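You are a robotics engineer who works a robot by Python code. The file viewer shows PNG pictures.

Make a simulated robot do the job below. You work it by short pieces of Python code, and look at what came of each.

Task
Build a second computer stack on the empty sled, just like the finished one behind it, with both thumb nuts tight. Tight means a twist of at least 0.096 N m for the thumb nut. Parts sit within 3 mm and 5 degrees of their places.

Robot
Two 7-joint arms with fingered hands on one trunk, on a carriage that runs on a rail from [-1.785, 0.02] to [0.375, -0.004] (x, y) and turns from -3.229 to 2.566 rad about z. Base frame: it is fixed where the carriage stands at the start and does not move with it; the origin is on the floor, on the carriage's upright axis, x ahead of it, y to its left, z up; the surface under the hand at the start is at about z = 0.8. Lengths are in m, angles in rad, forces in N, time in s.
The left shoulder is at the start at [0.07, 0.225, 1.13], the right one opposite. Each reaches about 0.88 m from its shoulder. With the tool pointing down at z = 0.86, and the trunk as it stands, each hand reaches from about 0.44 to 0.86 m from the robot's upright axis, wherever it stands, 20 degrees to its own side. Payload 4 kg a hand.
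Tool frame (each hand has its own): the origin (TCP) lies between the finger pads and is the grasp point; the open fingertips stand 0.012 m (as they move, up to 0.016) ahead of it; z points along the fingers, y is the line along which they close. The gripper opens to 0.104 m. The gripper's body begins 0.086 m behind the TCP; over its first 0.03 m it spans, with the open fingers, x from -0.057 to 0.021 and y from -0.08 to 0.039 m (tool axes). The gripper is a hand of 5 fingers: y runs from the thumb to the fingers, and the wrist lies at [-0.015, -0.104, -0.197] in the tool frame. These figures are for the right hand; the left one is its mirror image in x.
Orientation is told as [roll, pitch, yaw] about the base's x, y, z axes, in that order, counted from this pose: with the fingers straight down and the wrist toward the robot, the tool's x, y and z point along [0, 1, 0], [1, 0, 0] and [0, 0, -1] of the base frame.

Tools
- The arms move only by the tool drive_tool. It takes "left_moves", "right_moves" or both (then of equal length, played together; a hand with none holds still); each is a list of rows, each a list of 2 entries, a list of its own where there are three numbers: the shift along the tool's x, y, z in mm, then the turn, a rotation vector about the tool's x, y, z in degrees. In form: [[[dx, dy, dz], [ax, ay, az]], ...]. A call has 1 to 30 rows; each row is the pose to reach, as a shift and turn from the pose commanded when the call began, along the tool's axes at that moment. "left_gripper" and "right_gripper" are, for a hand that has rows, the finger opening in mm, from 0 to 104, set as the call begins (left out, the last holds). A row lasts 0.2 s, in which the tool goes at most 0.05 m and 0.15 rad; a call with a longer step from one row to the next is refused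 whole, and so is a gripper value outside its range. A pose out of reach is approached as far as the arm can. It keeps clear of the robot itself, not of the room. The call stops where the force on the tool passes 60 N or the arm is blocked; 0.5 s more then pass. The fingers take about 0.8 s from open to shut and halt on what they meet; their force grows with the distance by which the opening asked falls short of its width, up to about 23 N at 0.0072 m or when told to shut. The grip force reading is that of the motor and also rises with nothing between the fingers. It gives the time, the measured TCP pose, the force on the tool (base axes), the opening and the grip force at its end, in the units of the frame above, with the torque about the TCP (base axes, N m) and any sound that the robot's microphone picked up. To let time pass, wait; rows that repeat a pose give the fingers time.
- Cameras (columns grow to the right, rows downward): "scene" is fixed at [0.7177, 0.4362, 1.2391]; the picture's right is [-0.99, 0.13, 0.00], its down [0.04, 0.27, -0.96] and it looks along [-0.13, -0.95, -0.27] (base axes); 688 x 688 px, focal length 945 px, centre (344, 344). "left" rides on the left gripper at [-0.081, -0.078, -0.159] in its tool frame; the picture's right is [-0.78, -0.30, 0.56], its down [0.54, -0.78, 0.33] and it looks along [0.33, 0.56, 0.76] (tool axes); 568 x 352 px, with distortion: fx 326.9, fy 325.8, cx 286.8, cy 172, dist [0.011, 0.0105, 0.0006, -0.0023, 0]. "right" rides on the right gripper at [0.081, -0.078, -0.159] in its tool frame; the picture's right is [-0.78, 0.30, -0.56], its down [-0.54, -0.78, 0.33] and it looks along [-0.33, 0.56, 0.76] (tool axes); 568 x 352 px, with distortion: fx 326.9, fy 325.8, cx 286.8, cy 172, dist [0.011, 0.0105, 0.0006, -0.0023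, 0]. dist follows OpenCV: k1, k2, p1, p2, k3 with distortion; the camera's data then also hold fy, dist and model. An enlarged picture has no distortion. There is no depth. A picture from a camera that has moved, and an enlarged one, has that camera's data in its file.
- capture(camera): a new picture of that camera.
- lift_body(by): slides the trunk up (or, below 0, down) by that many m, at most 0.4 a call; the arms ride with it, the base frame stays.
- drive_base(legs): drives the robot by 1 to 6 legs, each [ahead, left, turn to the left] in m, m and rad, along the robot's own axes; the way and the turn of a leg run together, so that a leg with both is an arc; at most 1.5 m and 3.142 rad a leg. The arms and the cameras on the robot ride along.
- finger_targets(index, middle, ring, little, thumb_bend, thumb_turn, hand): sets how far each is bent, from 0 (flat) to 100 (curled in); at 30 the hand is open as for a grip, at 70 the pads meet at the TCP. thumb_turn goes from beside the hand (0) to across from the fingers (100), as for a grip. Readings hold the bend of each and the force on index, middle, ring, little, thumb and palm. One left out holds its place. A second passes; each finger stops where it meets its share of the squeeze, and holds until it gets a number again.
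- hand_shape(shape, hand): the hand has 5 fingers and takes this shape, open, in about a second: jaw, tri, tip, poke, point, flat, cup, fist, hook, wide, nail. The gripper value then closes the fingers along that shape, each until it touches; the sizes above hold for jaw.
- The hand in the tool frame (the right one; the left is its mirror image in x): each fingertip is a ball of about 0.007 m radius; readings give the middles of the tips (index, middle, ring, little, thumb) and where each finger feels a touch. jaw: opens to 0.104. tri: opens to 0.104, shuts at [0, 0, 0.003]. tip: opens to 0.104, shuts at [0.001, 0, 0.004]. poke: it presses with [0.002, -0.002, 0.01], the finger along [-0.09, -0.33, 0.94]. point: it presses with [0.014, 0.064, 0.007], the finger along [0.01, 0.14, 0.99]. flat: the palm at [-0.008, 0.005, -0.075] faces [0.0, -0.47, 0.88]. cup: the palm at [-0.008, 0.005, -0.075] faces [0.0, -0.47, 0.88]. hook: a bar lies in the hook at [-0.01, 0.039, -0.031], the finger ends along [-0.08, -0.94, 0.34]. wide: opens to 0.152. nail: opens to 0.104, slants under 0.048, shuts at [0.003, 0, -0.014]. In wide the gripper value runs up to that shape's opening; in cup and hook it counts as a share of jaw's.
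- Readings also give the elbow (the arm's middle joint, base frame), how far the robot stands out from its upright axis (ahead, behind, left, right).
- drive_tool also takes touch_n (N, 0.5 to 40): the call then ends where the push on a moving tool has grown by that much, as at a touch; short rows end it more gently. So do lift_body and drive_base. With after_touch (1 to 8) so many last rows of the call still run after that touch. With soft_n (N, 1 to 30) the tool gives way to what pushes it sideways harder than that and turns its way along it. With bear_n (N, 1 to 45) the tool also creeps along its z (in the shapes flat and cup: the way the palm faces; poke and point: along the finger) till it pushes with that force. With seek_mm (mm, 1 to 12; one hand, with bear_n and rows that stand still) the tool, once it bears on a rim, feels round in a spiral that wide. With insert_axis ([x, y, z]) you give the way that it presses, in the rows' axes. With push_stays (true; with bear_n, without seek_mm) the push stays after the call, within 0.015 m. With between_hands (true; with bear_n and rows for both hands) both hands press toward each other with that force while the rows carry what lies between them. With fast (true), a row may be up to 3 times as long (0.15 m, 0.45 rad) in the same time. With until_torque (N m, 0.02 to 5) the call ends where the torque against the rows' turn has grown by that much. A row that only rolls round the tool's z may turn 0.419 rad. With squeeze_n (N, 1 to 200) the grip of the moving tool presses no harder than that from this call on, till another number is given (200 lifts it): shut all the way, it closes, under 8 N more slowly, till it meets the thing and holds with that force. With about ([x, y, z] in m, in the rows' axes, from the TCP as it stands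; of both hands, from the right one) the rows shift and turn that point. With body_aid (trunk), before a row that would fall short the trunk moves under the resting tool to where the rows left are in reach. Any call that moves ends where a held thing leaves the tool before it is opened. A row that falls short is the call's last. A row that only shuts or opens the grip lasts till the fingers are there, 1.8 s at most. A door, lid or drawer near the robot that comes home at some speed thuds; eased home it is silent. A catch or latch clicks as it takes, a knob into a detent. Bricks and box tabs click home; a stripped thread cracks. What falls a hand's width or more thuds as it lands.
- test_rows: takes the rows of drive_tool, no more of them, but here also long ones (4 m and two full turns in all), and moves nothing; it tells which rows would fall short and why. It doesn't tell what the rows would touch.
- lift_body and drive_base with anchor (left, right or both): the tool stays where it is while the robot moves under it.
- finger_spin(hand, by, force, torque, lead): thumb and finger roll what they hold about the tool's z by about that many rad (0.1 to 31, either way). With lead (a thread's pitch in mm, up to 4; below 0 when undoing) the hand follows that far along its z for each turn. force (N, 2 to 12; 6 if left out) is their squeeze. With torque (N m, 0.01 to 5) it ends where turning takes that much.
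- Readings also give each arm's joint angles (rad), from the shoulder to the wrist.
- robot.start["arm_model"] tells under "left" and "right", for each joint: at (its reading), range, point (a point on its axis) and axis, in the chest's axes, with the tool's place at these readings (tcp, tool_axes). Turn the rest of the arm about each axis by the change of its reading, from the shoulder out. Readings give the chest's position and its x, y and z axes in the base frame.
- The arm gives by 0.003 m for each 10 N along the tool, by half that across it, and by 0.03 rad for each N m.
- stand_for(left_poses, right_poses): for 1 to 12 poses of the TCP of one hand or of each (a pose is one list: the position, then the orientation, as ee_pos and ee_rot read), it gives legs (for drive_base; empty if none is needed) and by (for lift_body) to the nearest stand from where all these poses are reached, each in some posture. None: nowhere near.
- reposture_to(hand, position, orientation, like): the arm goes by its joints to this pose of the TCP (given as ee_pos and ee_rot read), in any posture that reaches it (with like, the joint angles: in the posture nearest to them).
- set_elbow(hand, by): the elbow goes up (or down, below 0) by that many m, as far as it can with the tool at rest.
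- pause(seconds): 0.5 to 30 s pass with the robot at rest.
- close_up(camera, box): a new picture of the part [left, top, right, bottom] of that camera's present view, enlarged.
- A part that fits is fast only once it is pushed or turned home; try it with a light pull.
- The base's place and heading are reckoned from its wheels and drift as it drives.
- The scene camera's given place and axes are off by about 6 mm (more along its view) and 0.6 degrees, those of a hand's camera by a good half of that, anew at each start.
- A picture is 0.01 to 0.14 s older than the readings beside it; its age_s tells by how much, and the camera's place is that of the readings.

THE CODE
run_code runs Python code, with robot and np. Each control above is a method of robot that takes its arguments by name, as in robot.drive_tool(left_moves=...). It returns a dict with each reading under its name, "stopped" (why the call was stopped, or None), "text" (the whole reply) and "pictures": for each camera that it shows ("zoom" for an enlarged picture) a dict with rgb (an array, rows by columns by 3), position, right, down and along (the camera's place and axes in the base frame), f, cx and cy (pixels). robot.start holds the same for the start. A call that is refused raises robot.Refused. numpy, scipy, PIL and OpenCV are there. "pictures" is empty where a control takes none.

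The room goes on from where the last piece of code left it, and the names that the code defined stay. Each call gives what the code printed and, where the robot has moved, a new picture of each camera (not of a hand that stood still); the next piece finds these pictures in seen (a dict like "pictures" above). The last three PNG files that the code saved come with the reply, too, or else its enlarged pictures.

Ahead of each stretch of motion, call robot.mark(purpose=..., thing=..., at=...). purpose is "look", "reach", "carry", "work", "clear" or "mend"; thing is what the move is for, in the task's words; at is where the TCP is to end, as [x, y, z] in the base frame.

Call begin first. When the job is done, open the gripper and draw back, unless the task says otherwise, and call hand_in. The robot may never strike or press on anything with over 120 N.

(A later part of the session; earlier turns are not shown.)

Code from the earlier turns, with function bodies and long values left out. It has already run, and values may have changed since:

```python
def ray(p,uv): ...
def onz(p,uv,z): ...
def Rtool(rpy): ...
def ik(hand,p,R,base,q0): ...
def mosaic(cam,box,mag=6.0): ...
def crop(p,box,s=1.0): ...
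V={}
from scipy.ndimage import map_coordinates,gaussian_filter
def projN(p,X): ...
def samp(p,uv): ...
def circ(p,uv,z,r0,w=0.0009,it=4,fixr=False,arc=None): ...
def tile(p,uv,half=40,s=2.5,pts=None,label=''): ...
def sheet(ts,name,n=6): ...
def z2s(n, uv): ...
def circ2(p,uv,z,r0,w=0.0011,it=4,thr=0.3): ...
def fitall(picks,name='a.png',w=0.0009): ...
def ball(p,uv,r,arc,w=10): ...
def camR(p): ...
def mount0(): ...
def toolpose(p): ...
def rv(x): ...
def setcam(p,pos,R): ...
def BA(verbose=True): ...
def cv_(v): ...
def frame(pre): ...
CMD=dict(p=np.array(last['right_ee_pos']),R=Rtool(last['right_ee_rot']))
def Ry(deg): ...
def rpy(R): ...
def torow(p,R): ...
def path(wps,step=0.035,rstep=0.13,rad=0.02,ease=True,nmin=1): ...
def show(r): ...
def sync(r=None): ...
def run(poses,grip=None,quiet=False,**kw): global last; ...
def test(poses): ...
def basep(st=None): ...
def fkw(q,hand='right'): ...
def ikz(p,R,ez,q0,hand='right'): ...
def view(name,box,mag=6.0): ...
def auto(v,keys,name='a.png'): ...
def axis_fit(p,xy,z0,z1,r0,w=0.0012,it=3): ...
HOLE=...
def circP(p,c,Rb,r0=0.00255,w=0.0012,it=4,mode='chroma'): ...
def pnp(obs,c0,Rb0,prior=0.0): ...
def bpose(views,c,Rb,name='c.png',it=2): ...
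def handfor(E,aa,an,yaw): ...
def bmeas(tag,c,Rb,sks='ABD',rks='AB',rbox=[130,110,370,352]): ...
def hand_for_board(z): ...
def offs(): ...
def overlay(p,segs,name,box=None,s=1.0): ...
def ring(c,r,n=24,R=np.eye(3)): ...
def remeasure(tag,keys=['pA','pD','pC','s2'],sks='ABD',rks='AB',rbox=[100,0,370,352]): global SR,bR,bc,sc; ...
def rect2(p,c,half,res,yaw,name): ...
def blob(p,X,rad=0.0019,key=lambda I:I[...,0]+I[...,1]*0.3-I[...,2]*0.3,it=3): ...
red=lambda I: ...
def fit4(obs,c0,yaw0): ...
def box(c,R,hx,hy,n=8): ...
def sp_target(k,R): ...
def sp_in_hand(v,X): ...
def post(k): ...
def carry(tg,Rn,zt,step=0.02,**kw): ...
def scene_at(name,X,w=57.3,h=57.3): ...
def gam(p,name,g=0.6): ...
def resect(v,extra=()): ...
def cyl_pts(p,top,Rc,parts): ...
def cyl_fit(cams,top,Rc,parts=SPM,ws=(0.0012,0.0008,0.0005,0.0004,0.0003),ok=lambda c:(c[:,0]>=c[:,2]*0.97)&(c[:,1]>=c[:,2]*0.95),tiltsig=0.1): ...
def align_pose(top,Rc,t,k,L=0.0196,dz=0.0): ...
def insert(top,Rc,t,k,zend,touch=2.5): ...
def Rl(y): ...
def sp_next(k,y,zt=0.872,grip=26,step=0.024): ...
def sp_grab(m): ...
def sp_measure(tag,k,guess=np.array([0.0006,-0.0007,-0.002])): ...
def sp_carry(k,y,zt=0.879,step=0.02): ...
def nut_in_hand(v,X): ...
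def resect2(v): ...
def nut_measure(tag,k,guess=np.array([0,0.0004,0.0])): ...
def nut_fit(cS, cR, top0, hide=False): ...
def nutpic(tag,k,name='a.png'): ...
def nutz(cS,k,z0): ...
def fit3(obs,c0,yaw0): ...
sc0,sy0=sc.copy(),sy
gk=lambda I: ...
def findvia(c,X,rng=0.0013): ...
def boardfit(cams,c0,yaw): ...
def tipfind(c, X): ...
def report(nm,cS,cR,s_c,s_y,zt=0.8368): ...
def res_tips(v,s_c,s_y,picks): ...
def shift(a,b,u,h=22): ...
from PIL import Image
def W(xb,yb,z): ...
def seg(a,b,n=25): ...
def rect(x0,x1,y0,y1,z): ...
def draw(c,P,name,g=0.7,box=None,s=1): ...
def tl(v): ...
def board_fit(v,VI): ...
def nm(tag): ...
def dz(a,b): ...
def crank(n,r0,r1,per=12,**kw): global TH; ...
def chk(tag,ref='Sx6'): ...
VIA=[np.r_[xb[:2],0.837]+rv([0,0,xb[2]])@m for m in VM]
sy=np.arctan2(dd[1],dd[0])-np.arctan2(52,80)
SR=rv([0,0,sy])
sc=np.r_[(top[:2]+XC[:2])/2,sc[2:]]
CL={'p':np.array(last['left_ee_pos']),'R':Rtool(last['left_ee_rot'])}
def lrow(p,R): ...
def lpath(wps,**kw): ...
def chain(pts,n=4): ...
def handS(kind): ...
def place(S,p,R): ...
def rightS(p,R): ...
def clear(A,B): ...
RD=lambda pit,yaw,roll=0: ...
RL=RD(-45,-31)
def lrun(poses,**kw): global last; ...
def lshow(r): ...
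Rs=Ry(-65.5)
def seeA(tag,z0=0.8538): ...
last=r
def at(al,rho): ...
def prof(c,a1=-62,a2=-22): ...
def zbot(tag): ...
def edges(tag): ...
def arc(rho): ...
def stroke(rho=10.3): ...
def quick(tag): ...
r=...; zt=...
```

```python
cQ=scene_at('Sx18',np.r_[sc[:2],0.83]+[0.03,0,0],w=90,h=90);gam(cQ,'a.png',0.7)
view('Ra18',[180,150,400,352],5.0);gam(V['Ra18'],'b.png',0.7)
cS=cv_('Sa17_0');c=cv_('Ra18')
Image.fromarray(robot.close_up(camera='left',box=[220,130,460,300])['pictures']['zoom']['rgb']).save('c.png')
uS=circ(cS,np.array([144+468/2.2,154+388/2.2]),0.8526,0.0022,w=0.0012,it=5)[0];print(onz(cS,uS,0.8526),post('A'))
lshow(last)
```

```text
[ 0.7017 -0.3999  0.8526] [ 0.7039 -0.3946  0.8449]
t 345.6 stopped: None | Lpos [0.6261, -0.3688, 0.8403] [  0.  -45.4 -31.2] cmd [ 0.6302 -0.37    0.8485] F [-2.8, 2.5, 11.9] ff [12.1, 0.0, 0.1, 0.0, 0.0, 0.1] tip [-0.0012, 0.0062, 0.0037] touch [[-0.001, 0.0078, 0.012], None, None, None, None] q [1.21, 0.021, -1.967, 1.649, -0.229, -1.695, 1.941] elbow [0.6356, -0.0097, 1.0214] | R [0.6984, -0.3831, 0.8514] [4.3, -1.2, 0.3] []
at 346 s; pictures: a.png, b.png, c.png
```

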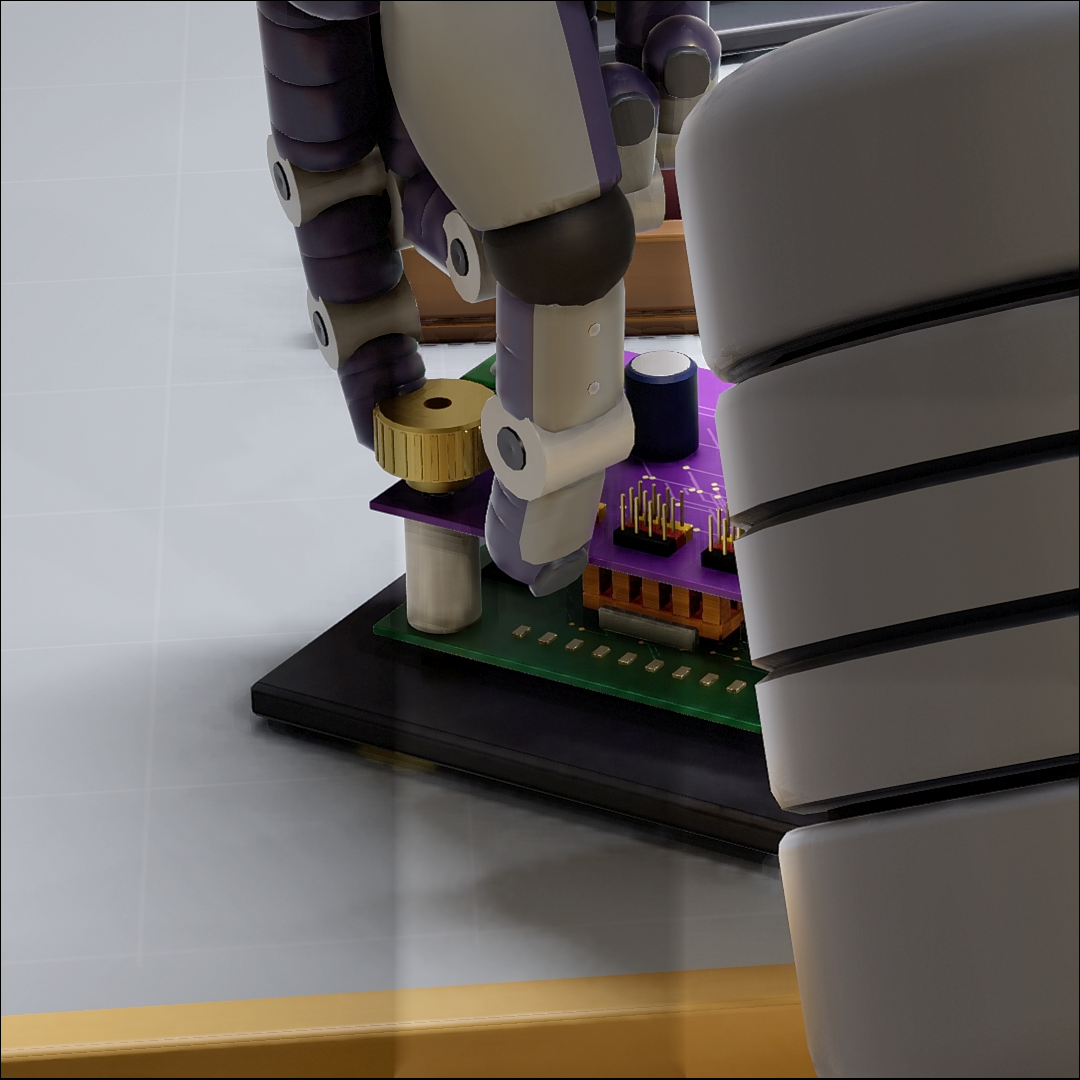

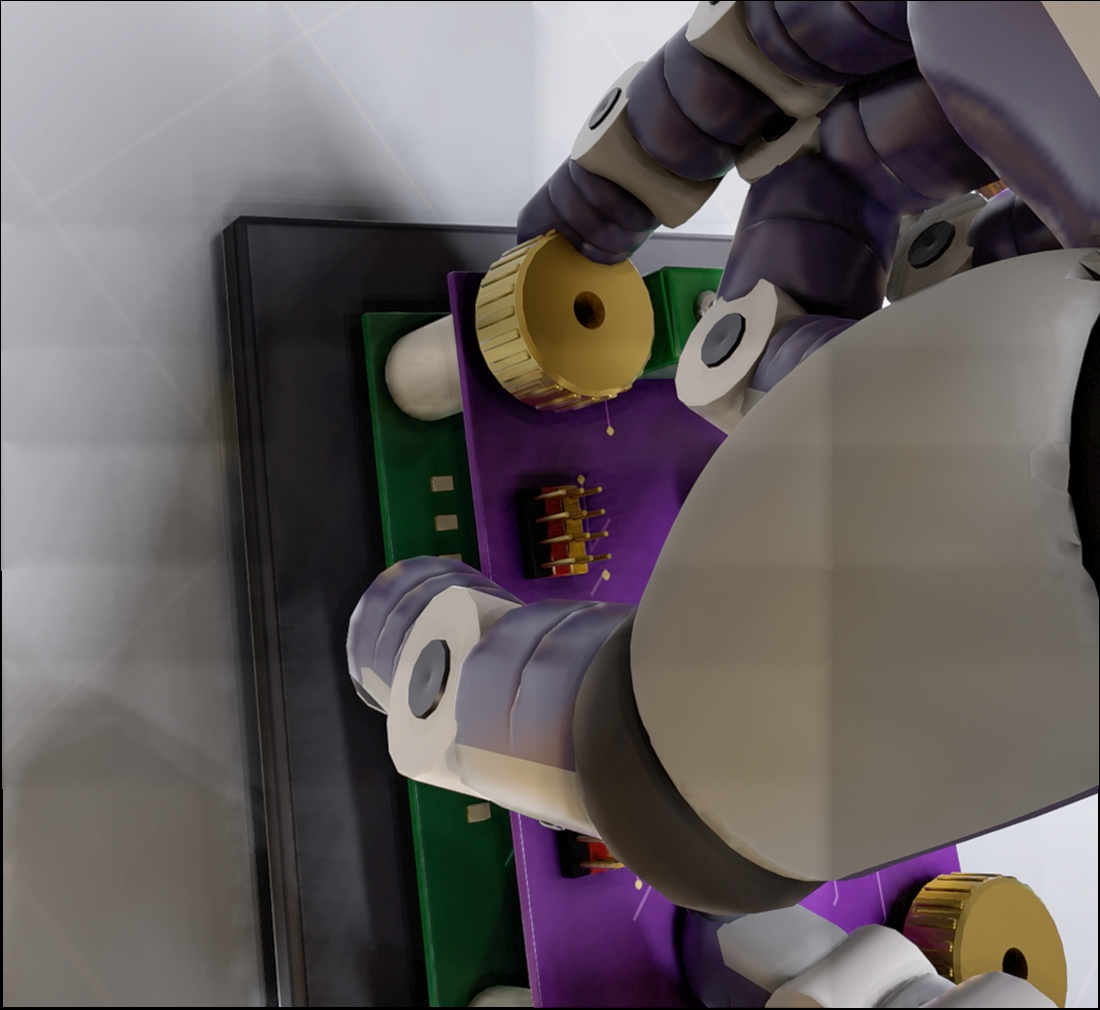

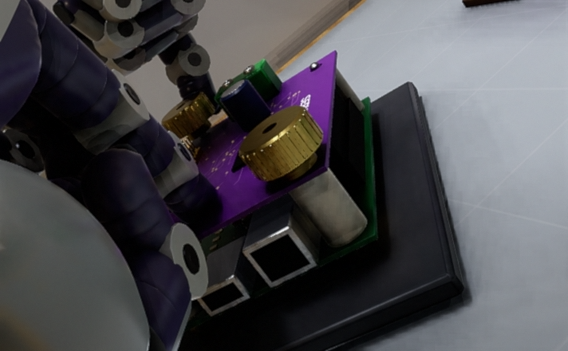

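```python
def sled_fit(vs,vr,c0,y0,zA):
    global sc,sy,SR,VIA
    cS=cv_(vs);c=cv_(vr);key=lambda I:I[...,1]
    sc=np.r_[c0[:2],0.84];sy=y0;SR=rv([0,0,sy])
    # purple board from the scene's vias
    Gs=[]
    for cam in (cS,):
        G=gaussian_filter(cam['rgb'][...,1].astype(float),1.5)-gaussian_filter(cam['rgb'][...,1].astype(float),8);Gs.append((cam,G))
    return None
cS=cv_('Sx18');cS16=cv_('Sa16');cS17=cv_('Sa17_0')
# board corner and spacer as height-free references for the post's xy
P0=W(48,34,0.837);u0=projN(cS16,P0)
def track(a,b,u,guess,h=22):
    bb=dict(b);bb['cx']=b['cx']+guess[0];bb['cy']=b['cy']+guess[1]
    s=shift(a,bb,u,h);return None if s is None else np.array(u)+[b['cx']-a['cx'],b['cy']-a['cy']]+np.array(guess)+np.array(s)*6.05
for P0 in (W(46.5,32.5,0.837),):
    u0=projN(cS16,P0);u1=track(cS16,cS17,u0,(11,-17));print(u1-u0,(onz(cS17,u1,P0[2])-P0)*1000)
dA=(onz(cS17,u1,P0[2])-P0)[:2]
c=cv_('Ra18');t,R=toolpose(V['Ra18'])
uA=circ(c,np.array([588,310.]),0.8526,0.0022,w=0.0012,it=6)[0];XA=onz(c,uA,0.8526)
XC=onz(c,np.array([1015,966.]),0.8501);dd=(XA-XC)[:2]
print('hand view A',XA,'C',XC,np.linalg.norm(dd),'yaw',np.degrees(np.arctan2(dd[1],dd[0])-np.arctan2(52,80)))
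e=[onz(c,np.array(u,float),0.837) for u in ((447,272),(531,1005))];d2=e[0]-e[1];print('edge yaw',np.degrees(np.arctan2(d2[1],d2[0])))
print('A from scene',post('A')[:2]+dA)
```

```text
[ 11.847  -16.3345] [-2.0274 -5.5789  0.    ]
hand view A [ 0.7016 -0.3983  0.8526] C [ 0.6066 -0.3944  0.8501] 0.09509980520900567 yaw -35.384868503350674
edge yaw -35.57395210697372
A from scene [ 0.7018 -0.4001]
at 346 s; pictures: none, as the robot has not moved
```

```python
sc_o,sy_o=sc.copy(),sy
sy=np.radians(-35.7);SR=rv([0,0,sy]);sc=np.r_[np.array([0.70177,-0.39975])-(SR@HOLE['A'])[:2],0.84]
D_=rv([0,0,sy-sy_o]);VIA=[np.r_[sc[:2],0]+D_@(X_-np.r_[sc_o[:2],0]) for X_ in VIA]
print(sc,(sc-sc0)*1000,np.degrees(sy-sy0));zt=nutz(cv_('Sa17_0'),'A',0.855)
cR,t,R=resect2('Ra18');print('true tool',t,'cmd',CMD['p'])
Rs=Ry(-64.7)
tg=np.r_[post('A')[:2],zt+0.0042]+Rs@[0.0017,-0.0002,0]
tgc=tg-Rs@[0,0.0008,0]   # the arm stood about 0.8 mm beyond its aim along tool y
robot.mark(purpose='work',thing='second thumb nut',at=tg.tolist())
p0=CMD['p'].copy()
r=run([(p0*0.6+tgc*0.4-[0,0,0.0012],Rs),(p0*0.15+tgc*0.85,Rs),(tgc,Rs)],squeeze_n=5);lshow(r)
top,t,R=seeA('19',zt)
```

```text
[ 0.6541 -0.3975  0.84  ] [-8.5005 -1.2362 -1.8909] -15.597816434948914
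nut top z 0.85265 dx mm -0.1 r 2.26
resect 2 [ 0.0898 -1.143   0.3794 -0.1019 -0.0135 -0.0272] rms 0.019995239440754167
true tool [ 0.6981 -0.3838  0.8519] cmd [ 0.6973 -0.3827  0.8528]
t 346.9 stopped: None | pos [0.7023, -0.4, 0.8548] rot deg [ -0.11  -0.06 -64.97] | cmd [ 0.7029 -0.3981  0.8569] [  0.    0.  -64.7]
  F [0.6, 1.1, -0.2] T [0.01, 0.0, 0.03] gap 0.0301 grip 0.0 ff [0.0, 0.0, 0.0, 0.0, 0.0, 0.0] bend [58.0, 93.0, 95.0, 96.0, 58.0, 100.0]
  tips [[0.0, 0.0222, 0.0038], [-0.0091, -0.0044, -0.0468], [-0.0248, -0.007, -0.0552], [-0.0355, -0.0083, -0.0629], [-0.0005, -0.0238, 0.0033]] 
  q [1.494, 0.34, -1.744, 1.471, 0.885, -1.515, 1.836] elbow [0.3774, -0.4783, 1.1186] chest [0.1957, -0.0015, 1.146]
  >> ["right joints allow a turn about the tool's z of: [1.396, -2.793]"]
t 346.9 stopped: None | Lpos [0.6278, -0.3681, 0.8417] [ -0.2 -45.6 -31.1] cmd [ 0.6302 -0.37    0.8485] F [0.6, -0.2, 12.4] ff [12.7, 0.0, 0.0, 0.1, 0.0, 0.0] tip [-0.0018, 0.0037, 0.0042] touch [[-0.0005, 0.0062, 0.0114], None, None, None, None] q [1.211, 0.021, -1.965, 1.646, -0.229, -1.691, 1.943] elbow [0.6356, -0.0097, 1.0214] | R [0.7023, -0.4, 0.8548] [0.6, 1.1, -0.2] []
resect 5 [ 0.4779  0.0166  0.3614 -0.0892 -0.0395 -0.7231] rms 0.03700494832876205
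nut top [ 0.7017 -0.3997  0.8526] -post mm [-0.1034  0.0122] tilt [-0.9206  0.0765] tool [ 0.7026 -0.3997  0.8553] in tool [-0.0009 -0.0003  0.0027]
at 347 s; pictures: scene, right, a.png, b.png, c.png
```

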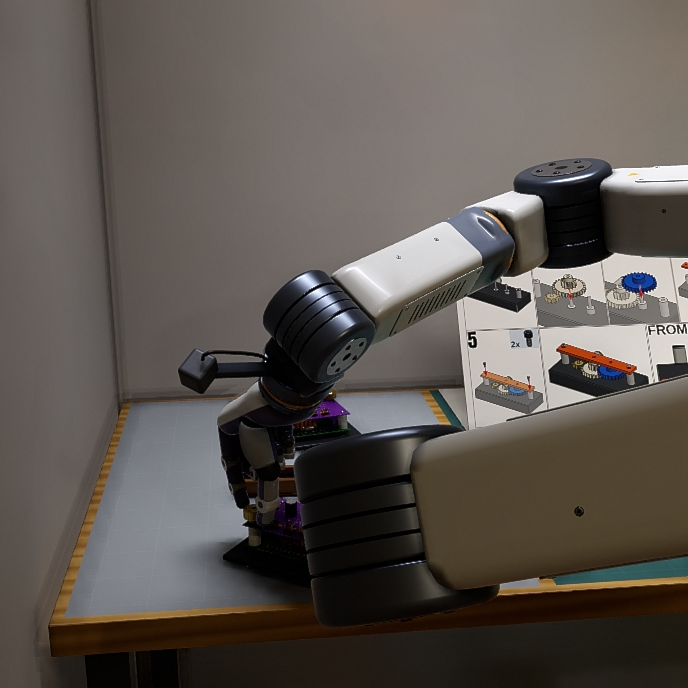

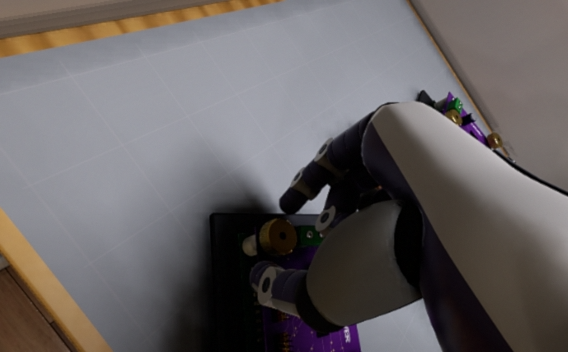

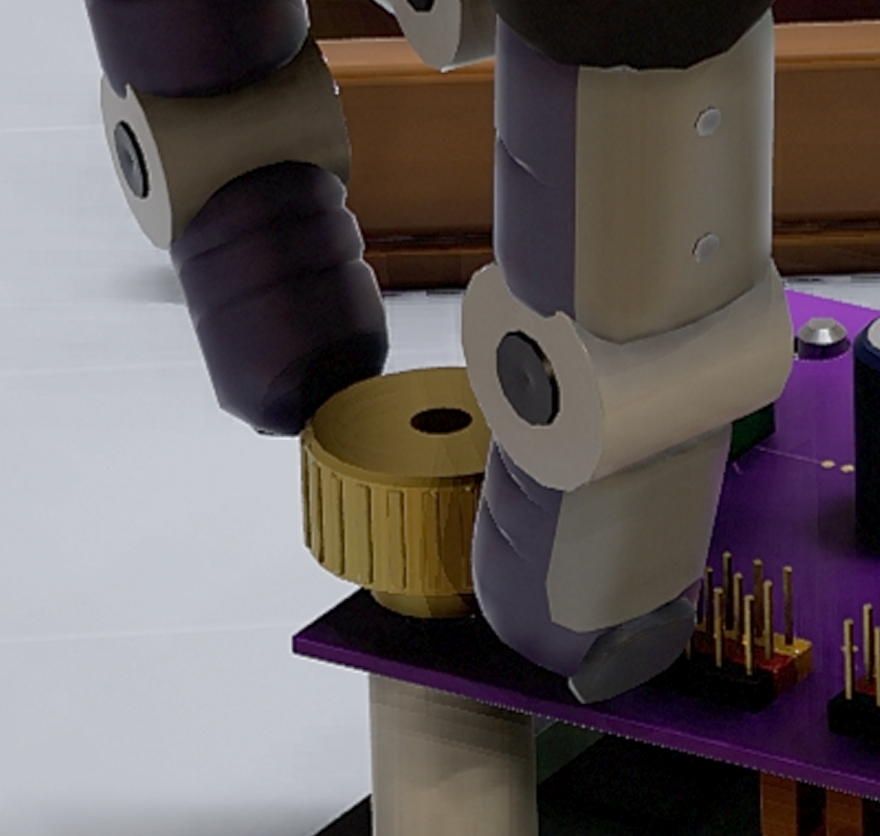

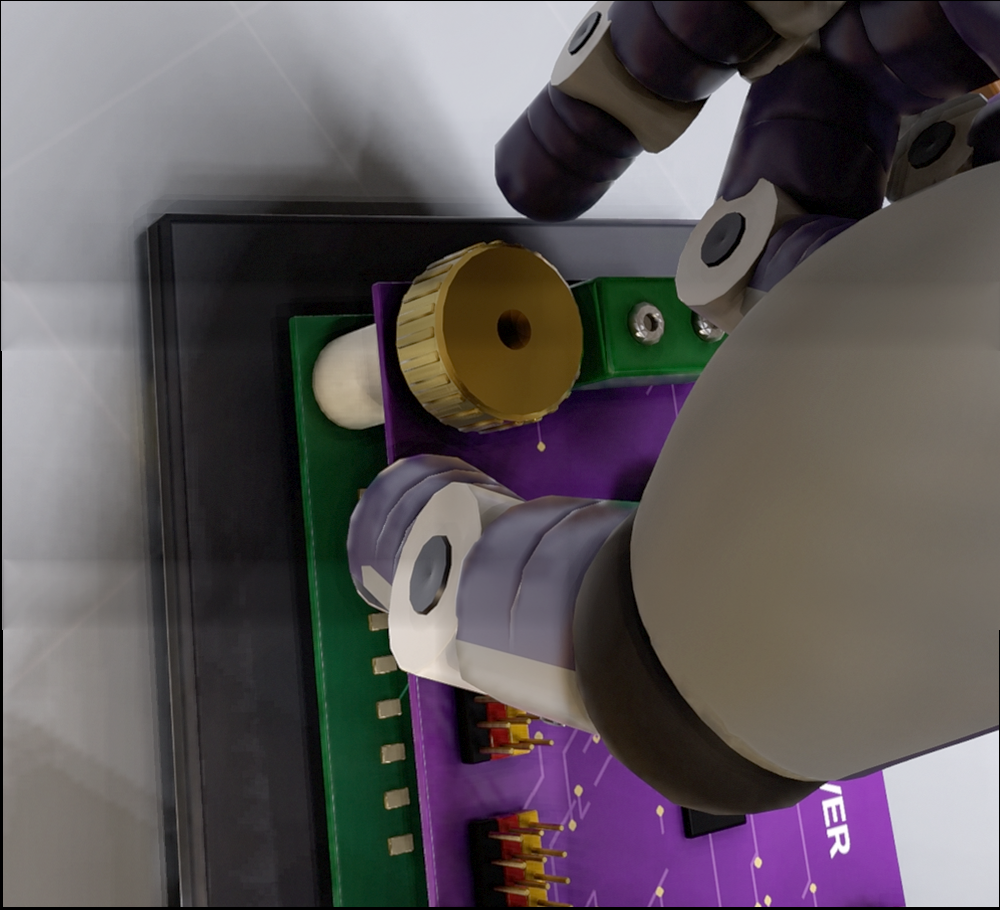

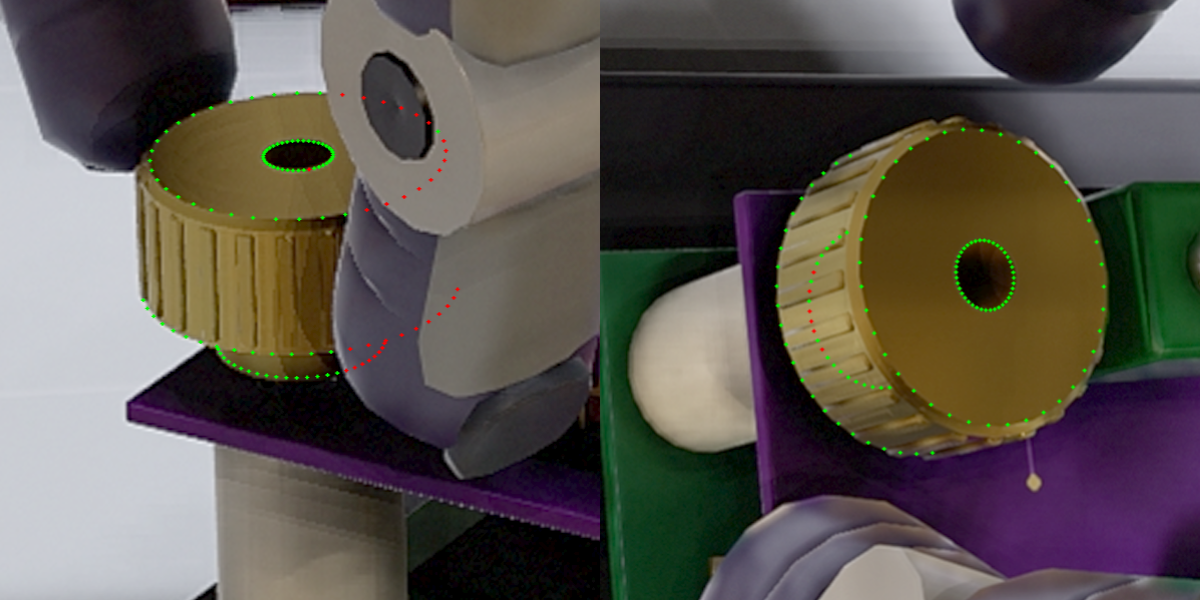

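```python
CMD['p']=np.array([0.7026,-0.3997,0.8553])
p=CMD['p']+Rs@np.array([0.0005,0,-0.0014])
robot.mark(purpose='work',thing='second thumb nut',at=(p+[0,0,-0.0006]).tolist())
r=run([(p,Rs)],quiet=True);print(r['right_ee_pos'])
r=robot.finger_spin(hand='right',by=4.2,force=5,lead=1.0);last=r;show(r);lshow(r)
top,t,R=seeA('20',0.8521);print([(float(a),float(b)) for a,b in edges('19')],[(float(a),float(b)) for a,b in edges('20')])
```

```text
[0.7036, -0.3989, 0.8569]
t 367.7 stopped: None | pos [0.7041, -0.3985, 0.8567] rot deg [ -0.11  -0.17 -64.97] | cmd [ 0.7031 -0.3995  0.8567] [  0.    0.  -64.7]
  F [-0.4, 0.2, -0.9] T [-0.01, 0.02, -0.01] gap 0.0194 grip 0.0 ff [0.0, 0.0, 0.1, 0.1, 0.0, 0.0] bend [62.0, 95.0, 96.0, 98.0, 65.0, 100.0]
  tips [[0.0065, 0.0173, 0.0052], [-0.0085, -0.0031, -0.0503], [-0.0253, -0.0067, -0.0567], [-0.0358, -0.0074, -0.0636], [-0.0062, -0.017, 0.0038]] 
  q [1.496, 0.337, -1.742, 1.47, 0.885, -1.518, 1.834] elbow [0.3815, -0.4753, 1.1172] chest [0.1953, -0.0015, 1.146]
  >> ['right_mean force: [1.12, 0.58, 1.32]', 'fingers rolled: 4.171', 'strokes: 8']
t 367.7 stopped: None | Lpos [0.6259, -0.369, 0.8417] [ -0.2 -45.3 -31.2] cmd [ 0.6302 -0.37    0.8485] F [-3.6, 0.6, 12.5] ff [12.3, 0.0, 0.0, 0.0, 0.1, 0.1] tip [-0.002, 0.0027, 0.004] touch [[-0.0018, 0.0011, 0.0055], None, None, None, None] q [1.21, 0.023, -1.96, 1.651, -0.229, -1.691, 1.936] elbow [0.6378, -0.0074, 1.0191] | R [0.7041, -0.3985, 0.8567] [-0.4, 0.2, -0.9] []
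resect 7 [-0.4605 -0.3455  0.5298  0.0285  0.1659 -0.4911] rms 0.027886219942371594
nut top [ 0.7016 -0.4     0.8521] -post mm [-0.125  -0.2573] tilt [-0.3444  0.3286] tool [ 0.7032 -0.3983  0.8573] in tool [-0.0021  0.0009  0.0053]
[(838.22, 3.299999952316284), (839.28, 0.699999988079071), (840.36, 3.799999952316284), (841.6, 1.100000023841858), (842.24, 1.2000000476837158), (843.22, 0.8999999761581421), (843.68, 1.899999976158142), (852.04, 1.5), (853.08, 2.0999999046325684)] [(838.18, 3.5), (838.9, 1.600000023841858), (840.38, 3.5), (840.96, 2.0), (841.66, 1.2999999523162842), (842.78, 0.8999999761581421), (843.3, 1.100000023841858), (851.58, 1.7000000476837158)]
at 368 s; pictures: scene, right, a.png, b.png, c.png
```

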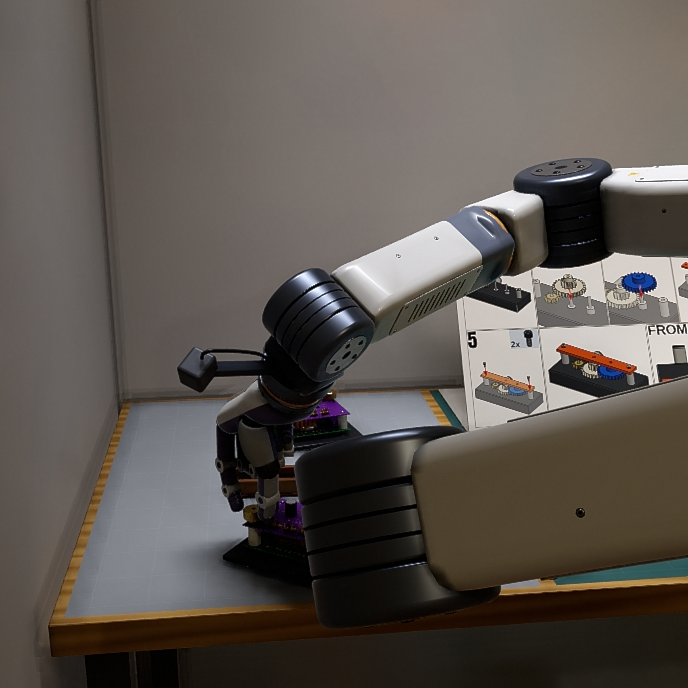

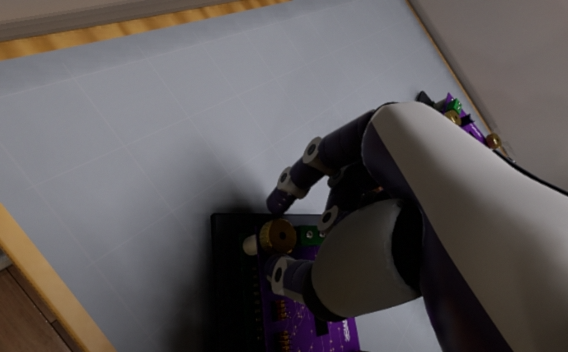

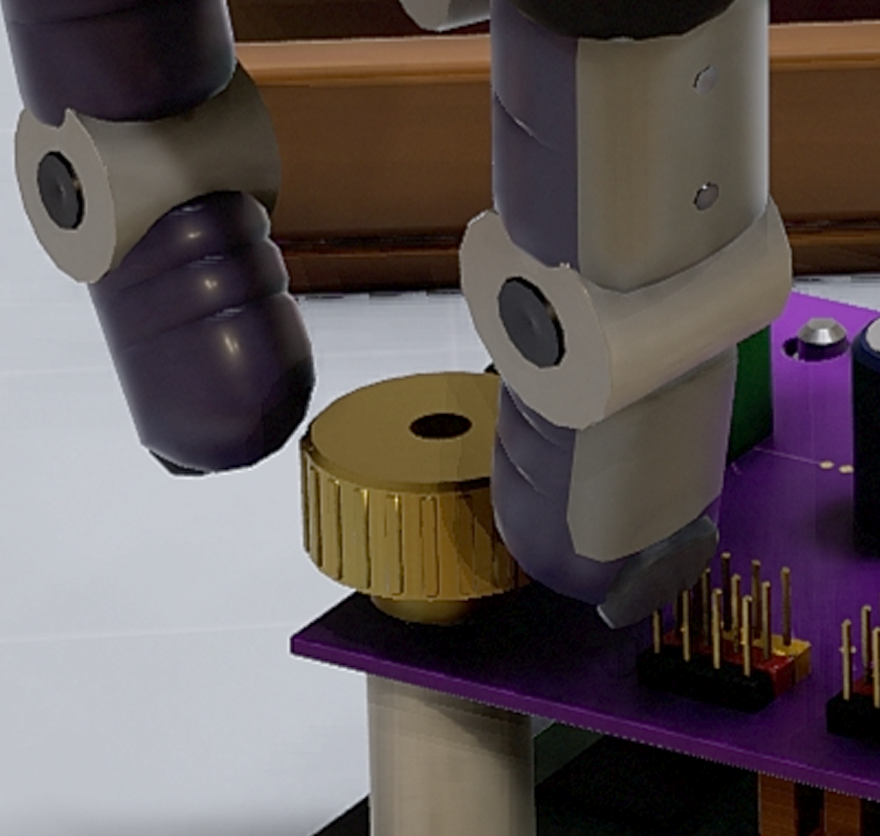

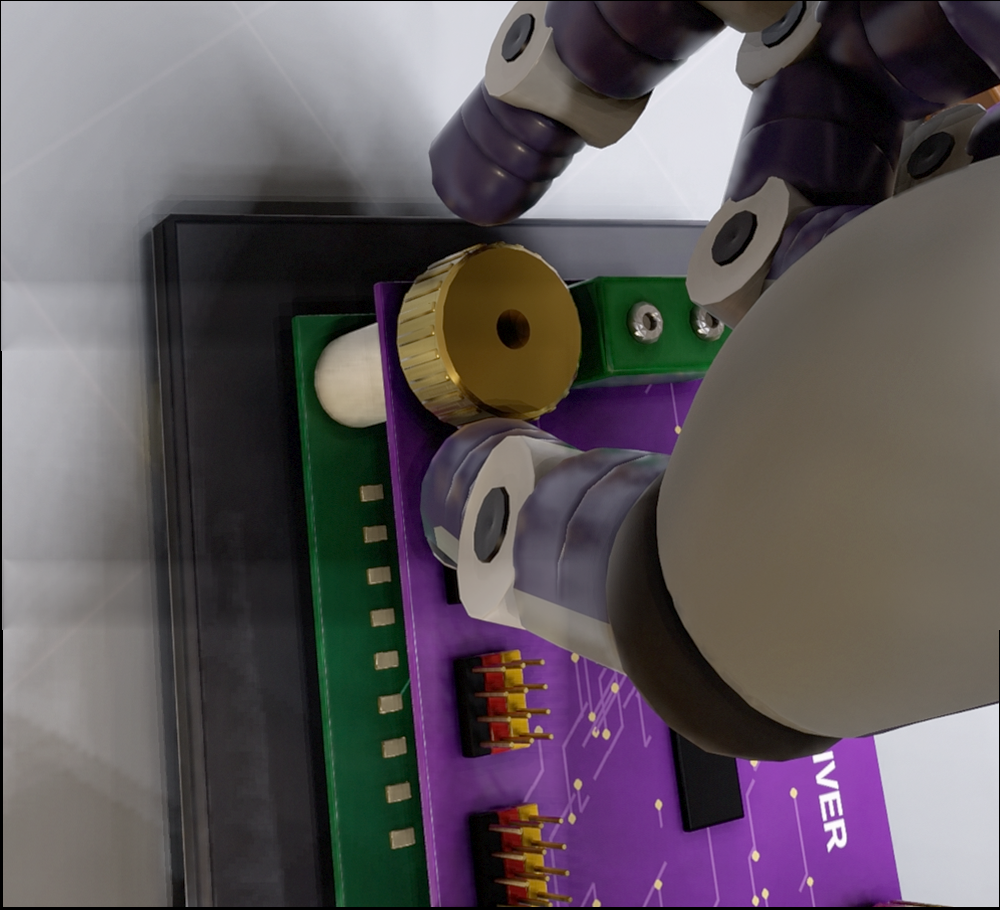

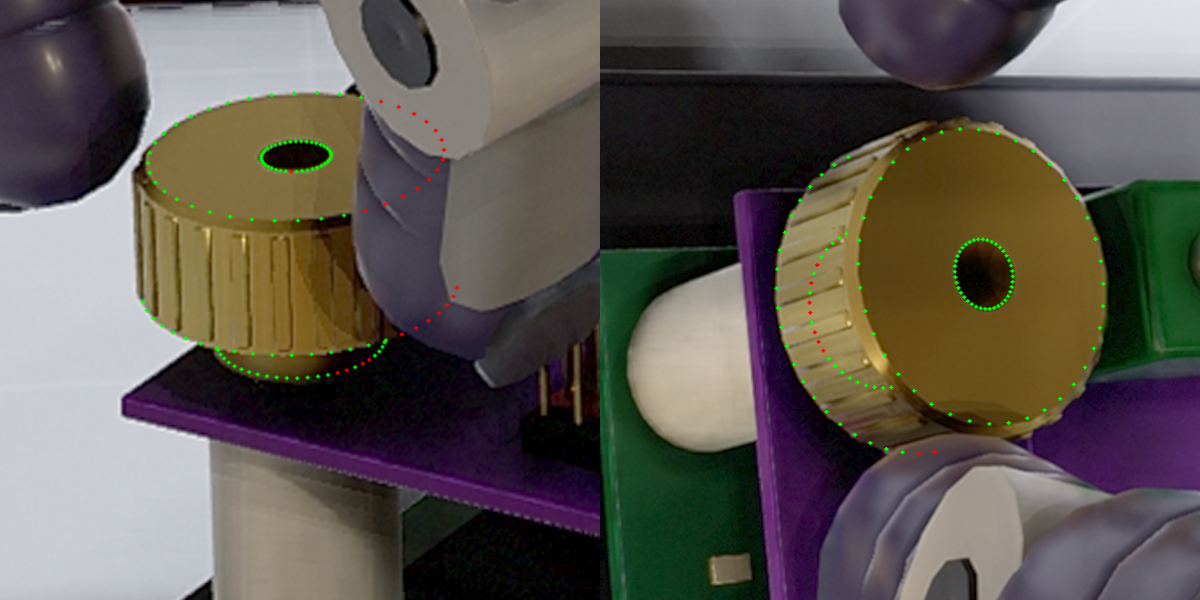

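```python
CMD['p']=np.array([0.7032,-0.3983,0.8573])
Rs=Ry(-68.5);zt=nutz(cv_('Sa20'),'A',0.855);ZS=zt+0.0008
def xy(x,y): return (np.r_[post('A')[:2],ZS]+Rs@(np.array([x,y-23.3,0])*0.001),Rs)
def stroke2(): return [xy(*q) for q in ((-0.5,18.5),(7,19.5),(13,13.5),(10,8.8),(7.6,8.4),(5.4,9.6),(3.1,10.2),(0.8,10.5),(-1.5,10.6))]
robot.mark(purpose='work',thing='second thumb nut',at=xy(-1.5,10.6)[0].tolist())
first=[(xy(2,23)[0]+[0,0,0.002],Ry(-66.5))]+stroke2()[1:]
r=run(first+stroke2()*2,grip=32,squeeze_n=10);lshow(r)
print('F tool',Rs.T@np.array(r['right_contact_force']))
top,t,R=seeA('21',zt-0.0004);zt=nutz(cv_('Sa21'),'A',0.855)
```

```text
nut top z 0.85223 dx mm -0.04 r 2.26
t 373.7 stopped: None | pos [0.6976, -0.3896, 0.8534] rot deg [  0.17   0.17 -68.47] | cmd [ 0.6957 -0.3885  0.853 ] [  0.    0.  -68.5]
  F [3.4, -3.2, 0.6] T [-0.05, -0.03, 0.04] gap 0.0347 grip 0.0 ff [4.3, 0.0, 0.0, 0.1, 0.1, 0.0] bend [55.0, 93.0, 95.0, 96.0, 57.0, 100.0]
  tips [[-0.0013, 0.0262, 0.0038], [-0.0081, -0.0029, -0.0471], [-0.0247, -0.0074, -0.0551], [-0.0363, -0.0079, -0.0618], [-0.0005, -0.0237, 0.0032]] 
  q [1.494, 0.321, -1.74, 1.482, 0.899, -1.571, 1.911] elbow [0.3838, -0.4724, 1.1156] chest [0.1957, -0.0014, 1.1444]
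  >> ['right_touch: [[-0.0011, 0.02, 0.0042], -, -, -, -]', "right joints allow a turn about the tool's z of: [1.571, -3.142]"]
t 373.7 stopped: None | Lpos [0.6263, -0.3691, 0.8417] [ -0.2 -45.2 -31.2] cmd [ 0.6302 -0.37    0.8485] F [-3.9, -0.3, 11.9] ff [11.4, 0.1, 0.1, 0.1, 0.1, 0.0] tip [-0.002, 0.0027, 0.004] touch [[-0.0022, 0.0009, 0.006], None, None, None, None] q [1.213, 0.024, -1.957, 1.658, -0.225, -1.695, 1.93] elbow [0.6404, -0.0095, 1.0169] | R [0.6976, -0.3896, 0.8534] [3.4, -3.2, 0.6] []
F tool [ 1.9906  4.2234 -0.6   ]
resect 3 [-0.301  -0.1513  0.2244 -0.0707 -0.0135 -0.15  ] rms 0.03203672387477945
nut top [ 0.7016 -0.3999  0.8519] -post mm [-0.1618 -0.1068] tilt [-0.6982  0.2607] tool [ 0.6971 -0.3896  0.854 ] in tool [0.0004 0.0112 0.0021]
nut top z 0.85199 dx mm -0.05 r 2.27
at 374 s; pictures: scene, right, a.png, b.png, c.png
```

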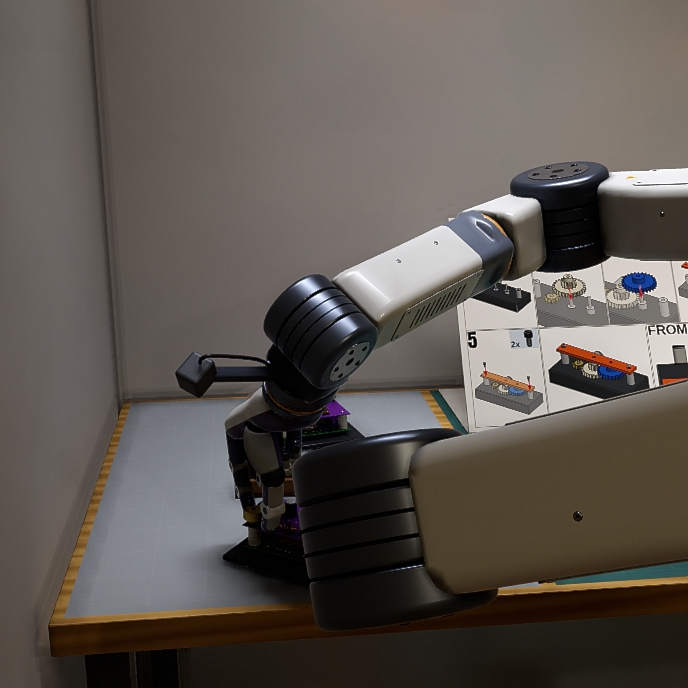

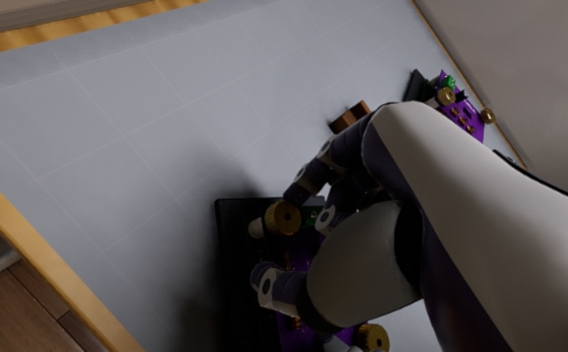

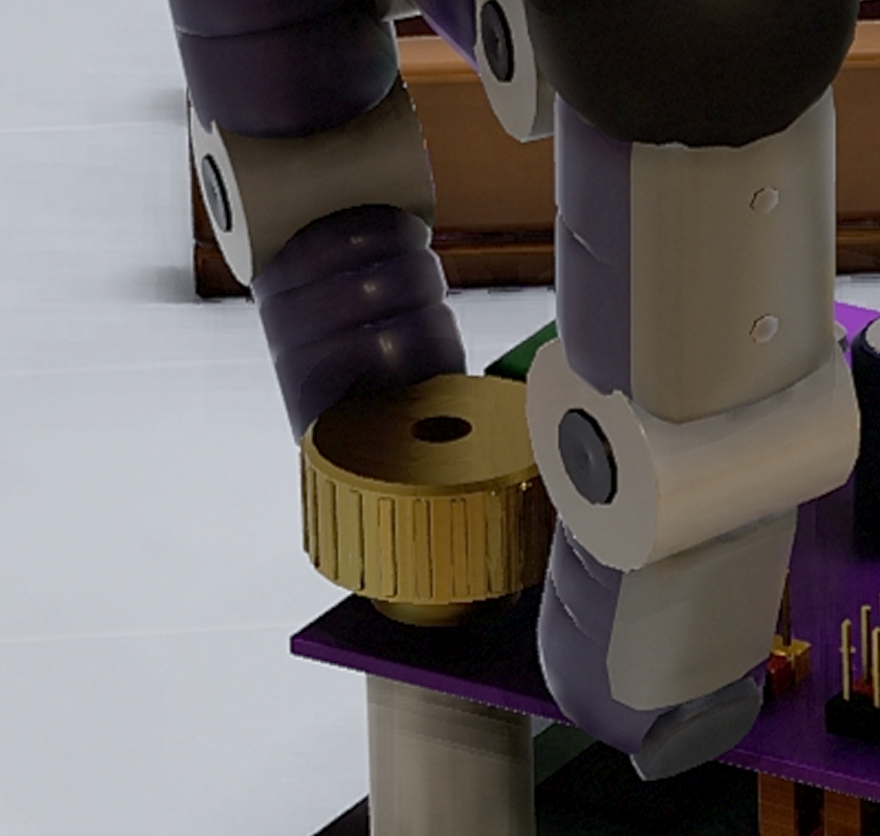

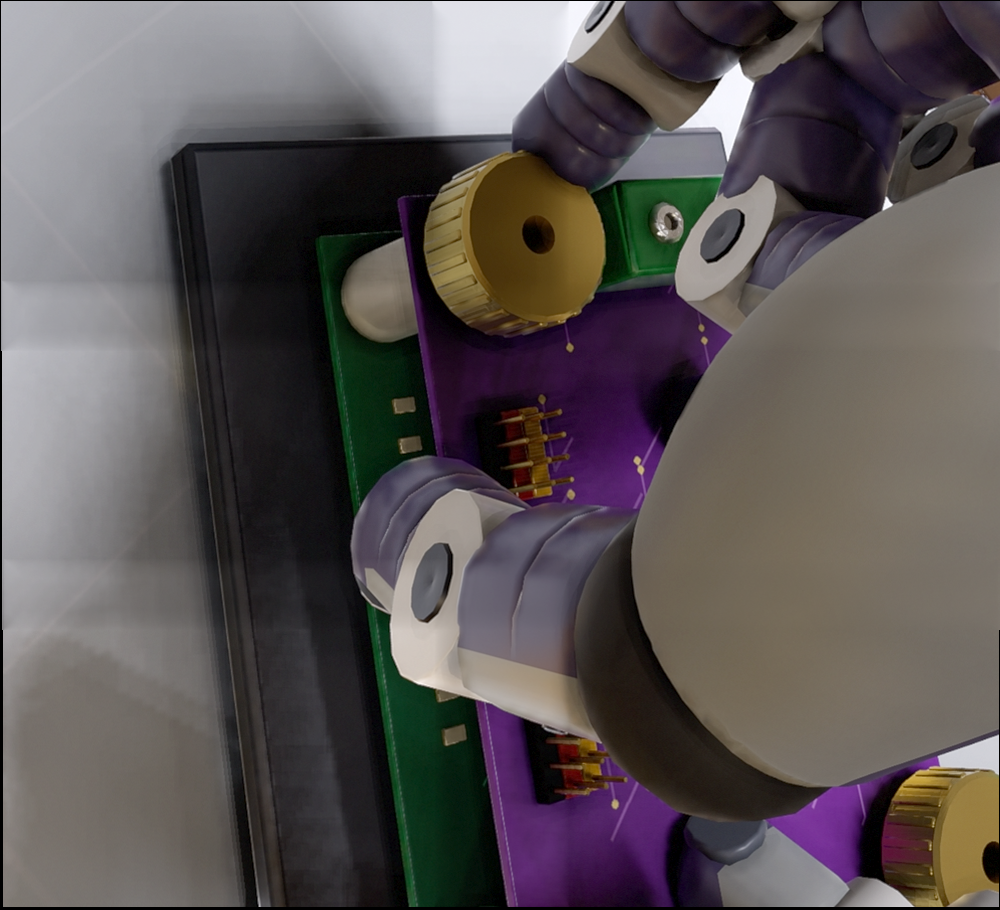

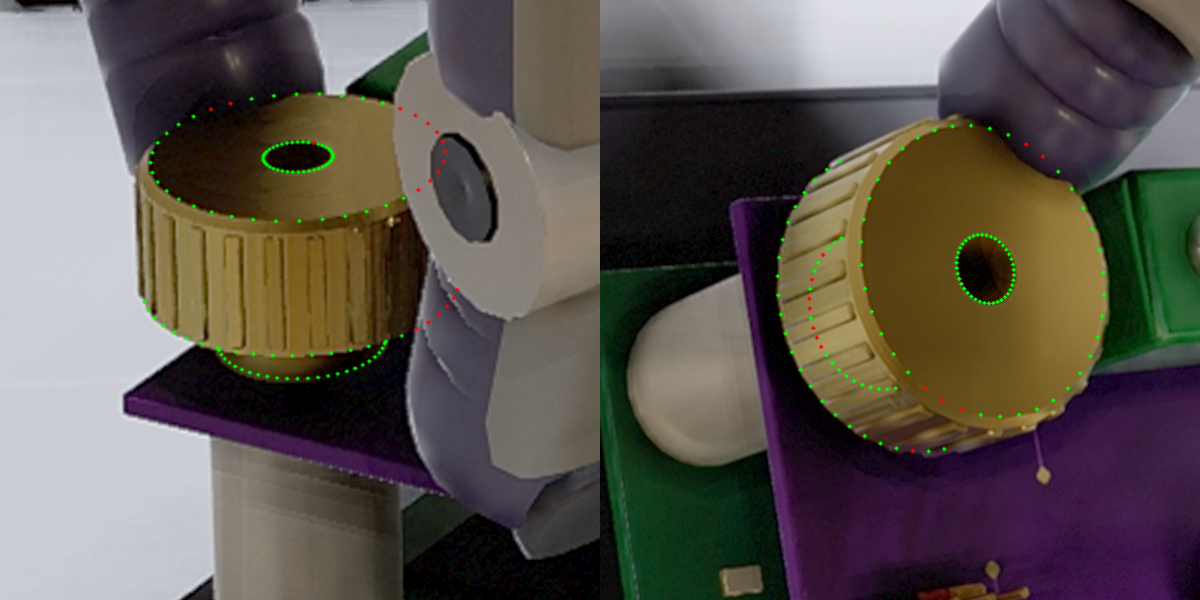

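```python
CMD['p']=CMD['p']+Rs@np.array([0.0008,0.0009,0])+[0,0,0.0009]
def stroke2(): return [xy(*q) for q in ((-1,18.5),(7,19.5),(13.2,13),(10.6,8.0),(8.2,7.8),(5.7,8.9),(3.0,9.6),(0.3,9.9),(-2.2,10.0))]
def nutxy(cS,z0):
    X=np.r_[post('A')[:2],z0];u=circ(cS,projN(cS,X),z0,0.0022,w=0.0012,it=5)[0];o,d=ray(cS,u);Y=o+d*(post('A')[1]-o[1])/d[1];return Y[2],(Y[0]-post('A')[0])*1000
def loop(n,tag):
    global zt,ZS
    for it in range(n):
        ZS=max(zt+0.0006,0.8512)
        r=run(stroke2()*3,quiet=True)
        cS=scene_at('Sa%s_%d'%(tag,it),post('A')+[0,0,0.008]);gam(crop(cS,[144,154,544,534],2.2),'a.png',0.7)
        z1,dx=nutxy(cS,zt-0.0003)
        print(r['time_s'],r['stopped'],'z',round(z1,5),'dx',round(dx,2),r['right_ee_pos'],np.round(Rs.T@np.array(r['right_contact_force']),1),r.get('right_touch',[0])[0],'L',r['left_contact_force'],[l for l in r['text'].split('\n') if 'heard' in l])
        ok=r['stopped'] is None and 0.00015<zt-z1<0.0007 and abs(dx)<0.3 and r['left_contact_force'][2]>9
        if abs(dx)<0.3: zt=z1
        if not ok or zt<0.85035: break
robot.mark(purpose='work',thing='second thumb nut',at=(xy(-2.2,10)[0]-[0,0,0.0015]).tolist())
loop(4,'22')
```

```text
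379.6 None z 0.85159 dx -0.1 [0.6952, -0.3891, 0.8524] [1.9 6.2 0.1] [-0.0013, 0.0229, 0.0042] L [-3.7, 0.1, 12.3] []
385.6 None z 0.85122 dx -0.26 [0.6954, -0.3882, 0.8519] [ 2.1  3.9 -0.8] [-0.0009, 0.0231, 0.0056] L [-2.3, 1.2, 12.2] []
391.5 None z 0.85091 dx -1.37 [0.6961, -0.3875, 0.853] [ 2.5  5.2 -0.5] [-0.0013, 0.0248, 0.0055] L [-2.9, 2.4, 12.0] []
at 392 s; pictures: scene, a.png
```

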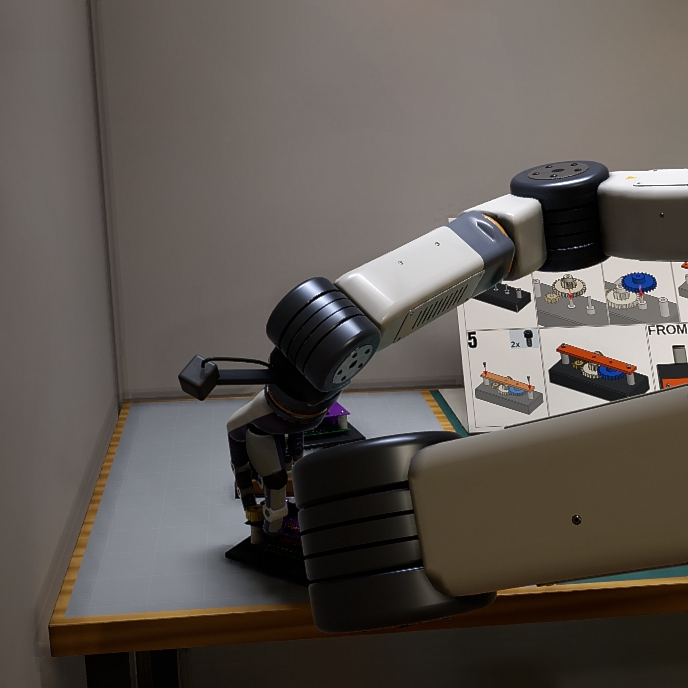

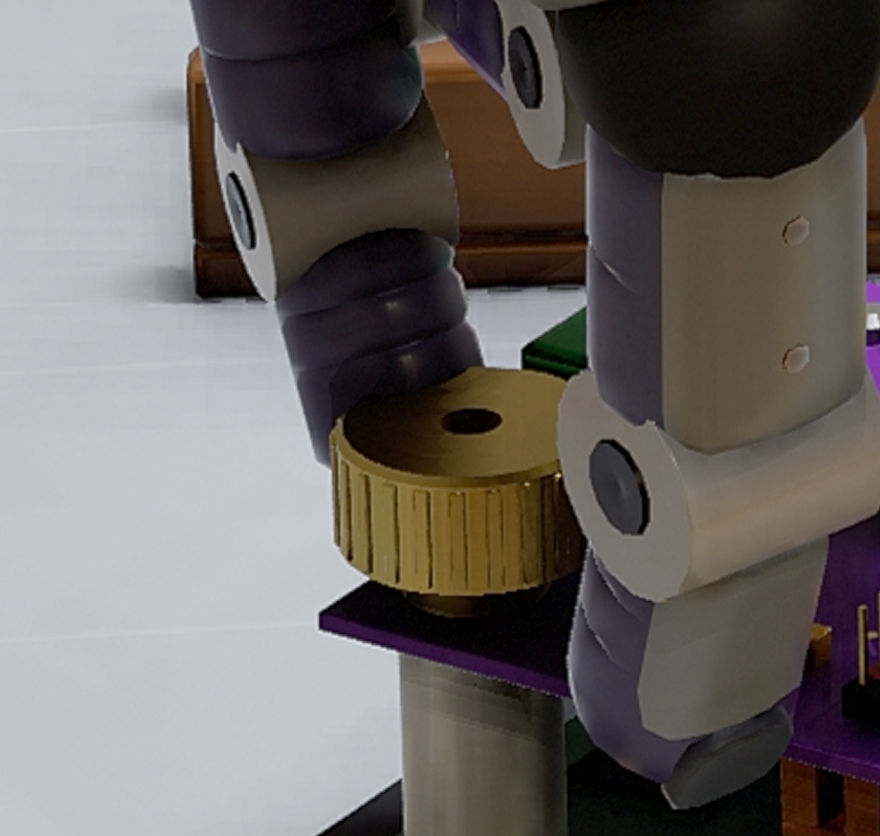

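```python
def refit(a,b,guess):
    """update the sled from the purple board's corner in two scene views, pivoting as the hand view says"""
    P0=W(46.5,32.5,0.837);u0=projN(a,P0);u1=track(a,b,u0,guess);d=(onz(b,u1,P0[2])-P0)[:2];print('corner moved mm',d*1000);return P0[:2]+d
Pc=refit(cv_('Sa21'),cv_('Sa22_2'),(13,-11))
robot.mark(purpose='mend',thing='the stack on the sled, to hold it down',at=np.array(last['left_ee_pos']).tolist())
r=run([xy(-1,18),xy(1,22)],quiet=True)
r=lrun([(CL['p'],RL)]*5,bear_n=20,insert_axis=(RL.T@[0,0,-1.]).tolist(),push_stays=True)
cS=scene_at('Sa23',post('A')+[0,0,0.008]);gam(crop(cS,[144,154,544,534],2.2),'a.png',0.7)
Pc=refit(cv_('Sa21'),cS,(13,-11))
view('Ra23',[180,170,400,352],5.0);gam(V['Ra23'],'b.png',0.7)
Image.fromarray(robot.close_up(camera='left',box=[220,130,460,300])['pictures']['zoom']['rgb']).save('c.png')
```

```text
corner moved mm [-2.1452 -3.467 ]
t 394.1 stopped: None | Lpos [0.6247, -0.3682, 0.8376] [ -0.5 -46.  -31. ] cmd [ 0.6302 -0.37    0.8485] F [-4.0, 3.3, 19.4] ff [19.3, 0.0, 0.0, 0.0, 0.1, 0.0] tip [-0.0013, 0.0048, 0.0044] touch [[-0.0013, 0.0076, 0.0101], None, None, None, None] q [1.21, 0.021, -1.963, 1.651, -0.237, -1.698, 1.939] elbow [0.6378, -0.0089, 1.0149] | R [0.7012, -0.3953, 0.8525] [0.1, -1.0, -0.4] []
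corner moved mm [-2.1349 -3.4464]
at 394 s; pictures: scene, right, a.png, b.png, c.png
```

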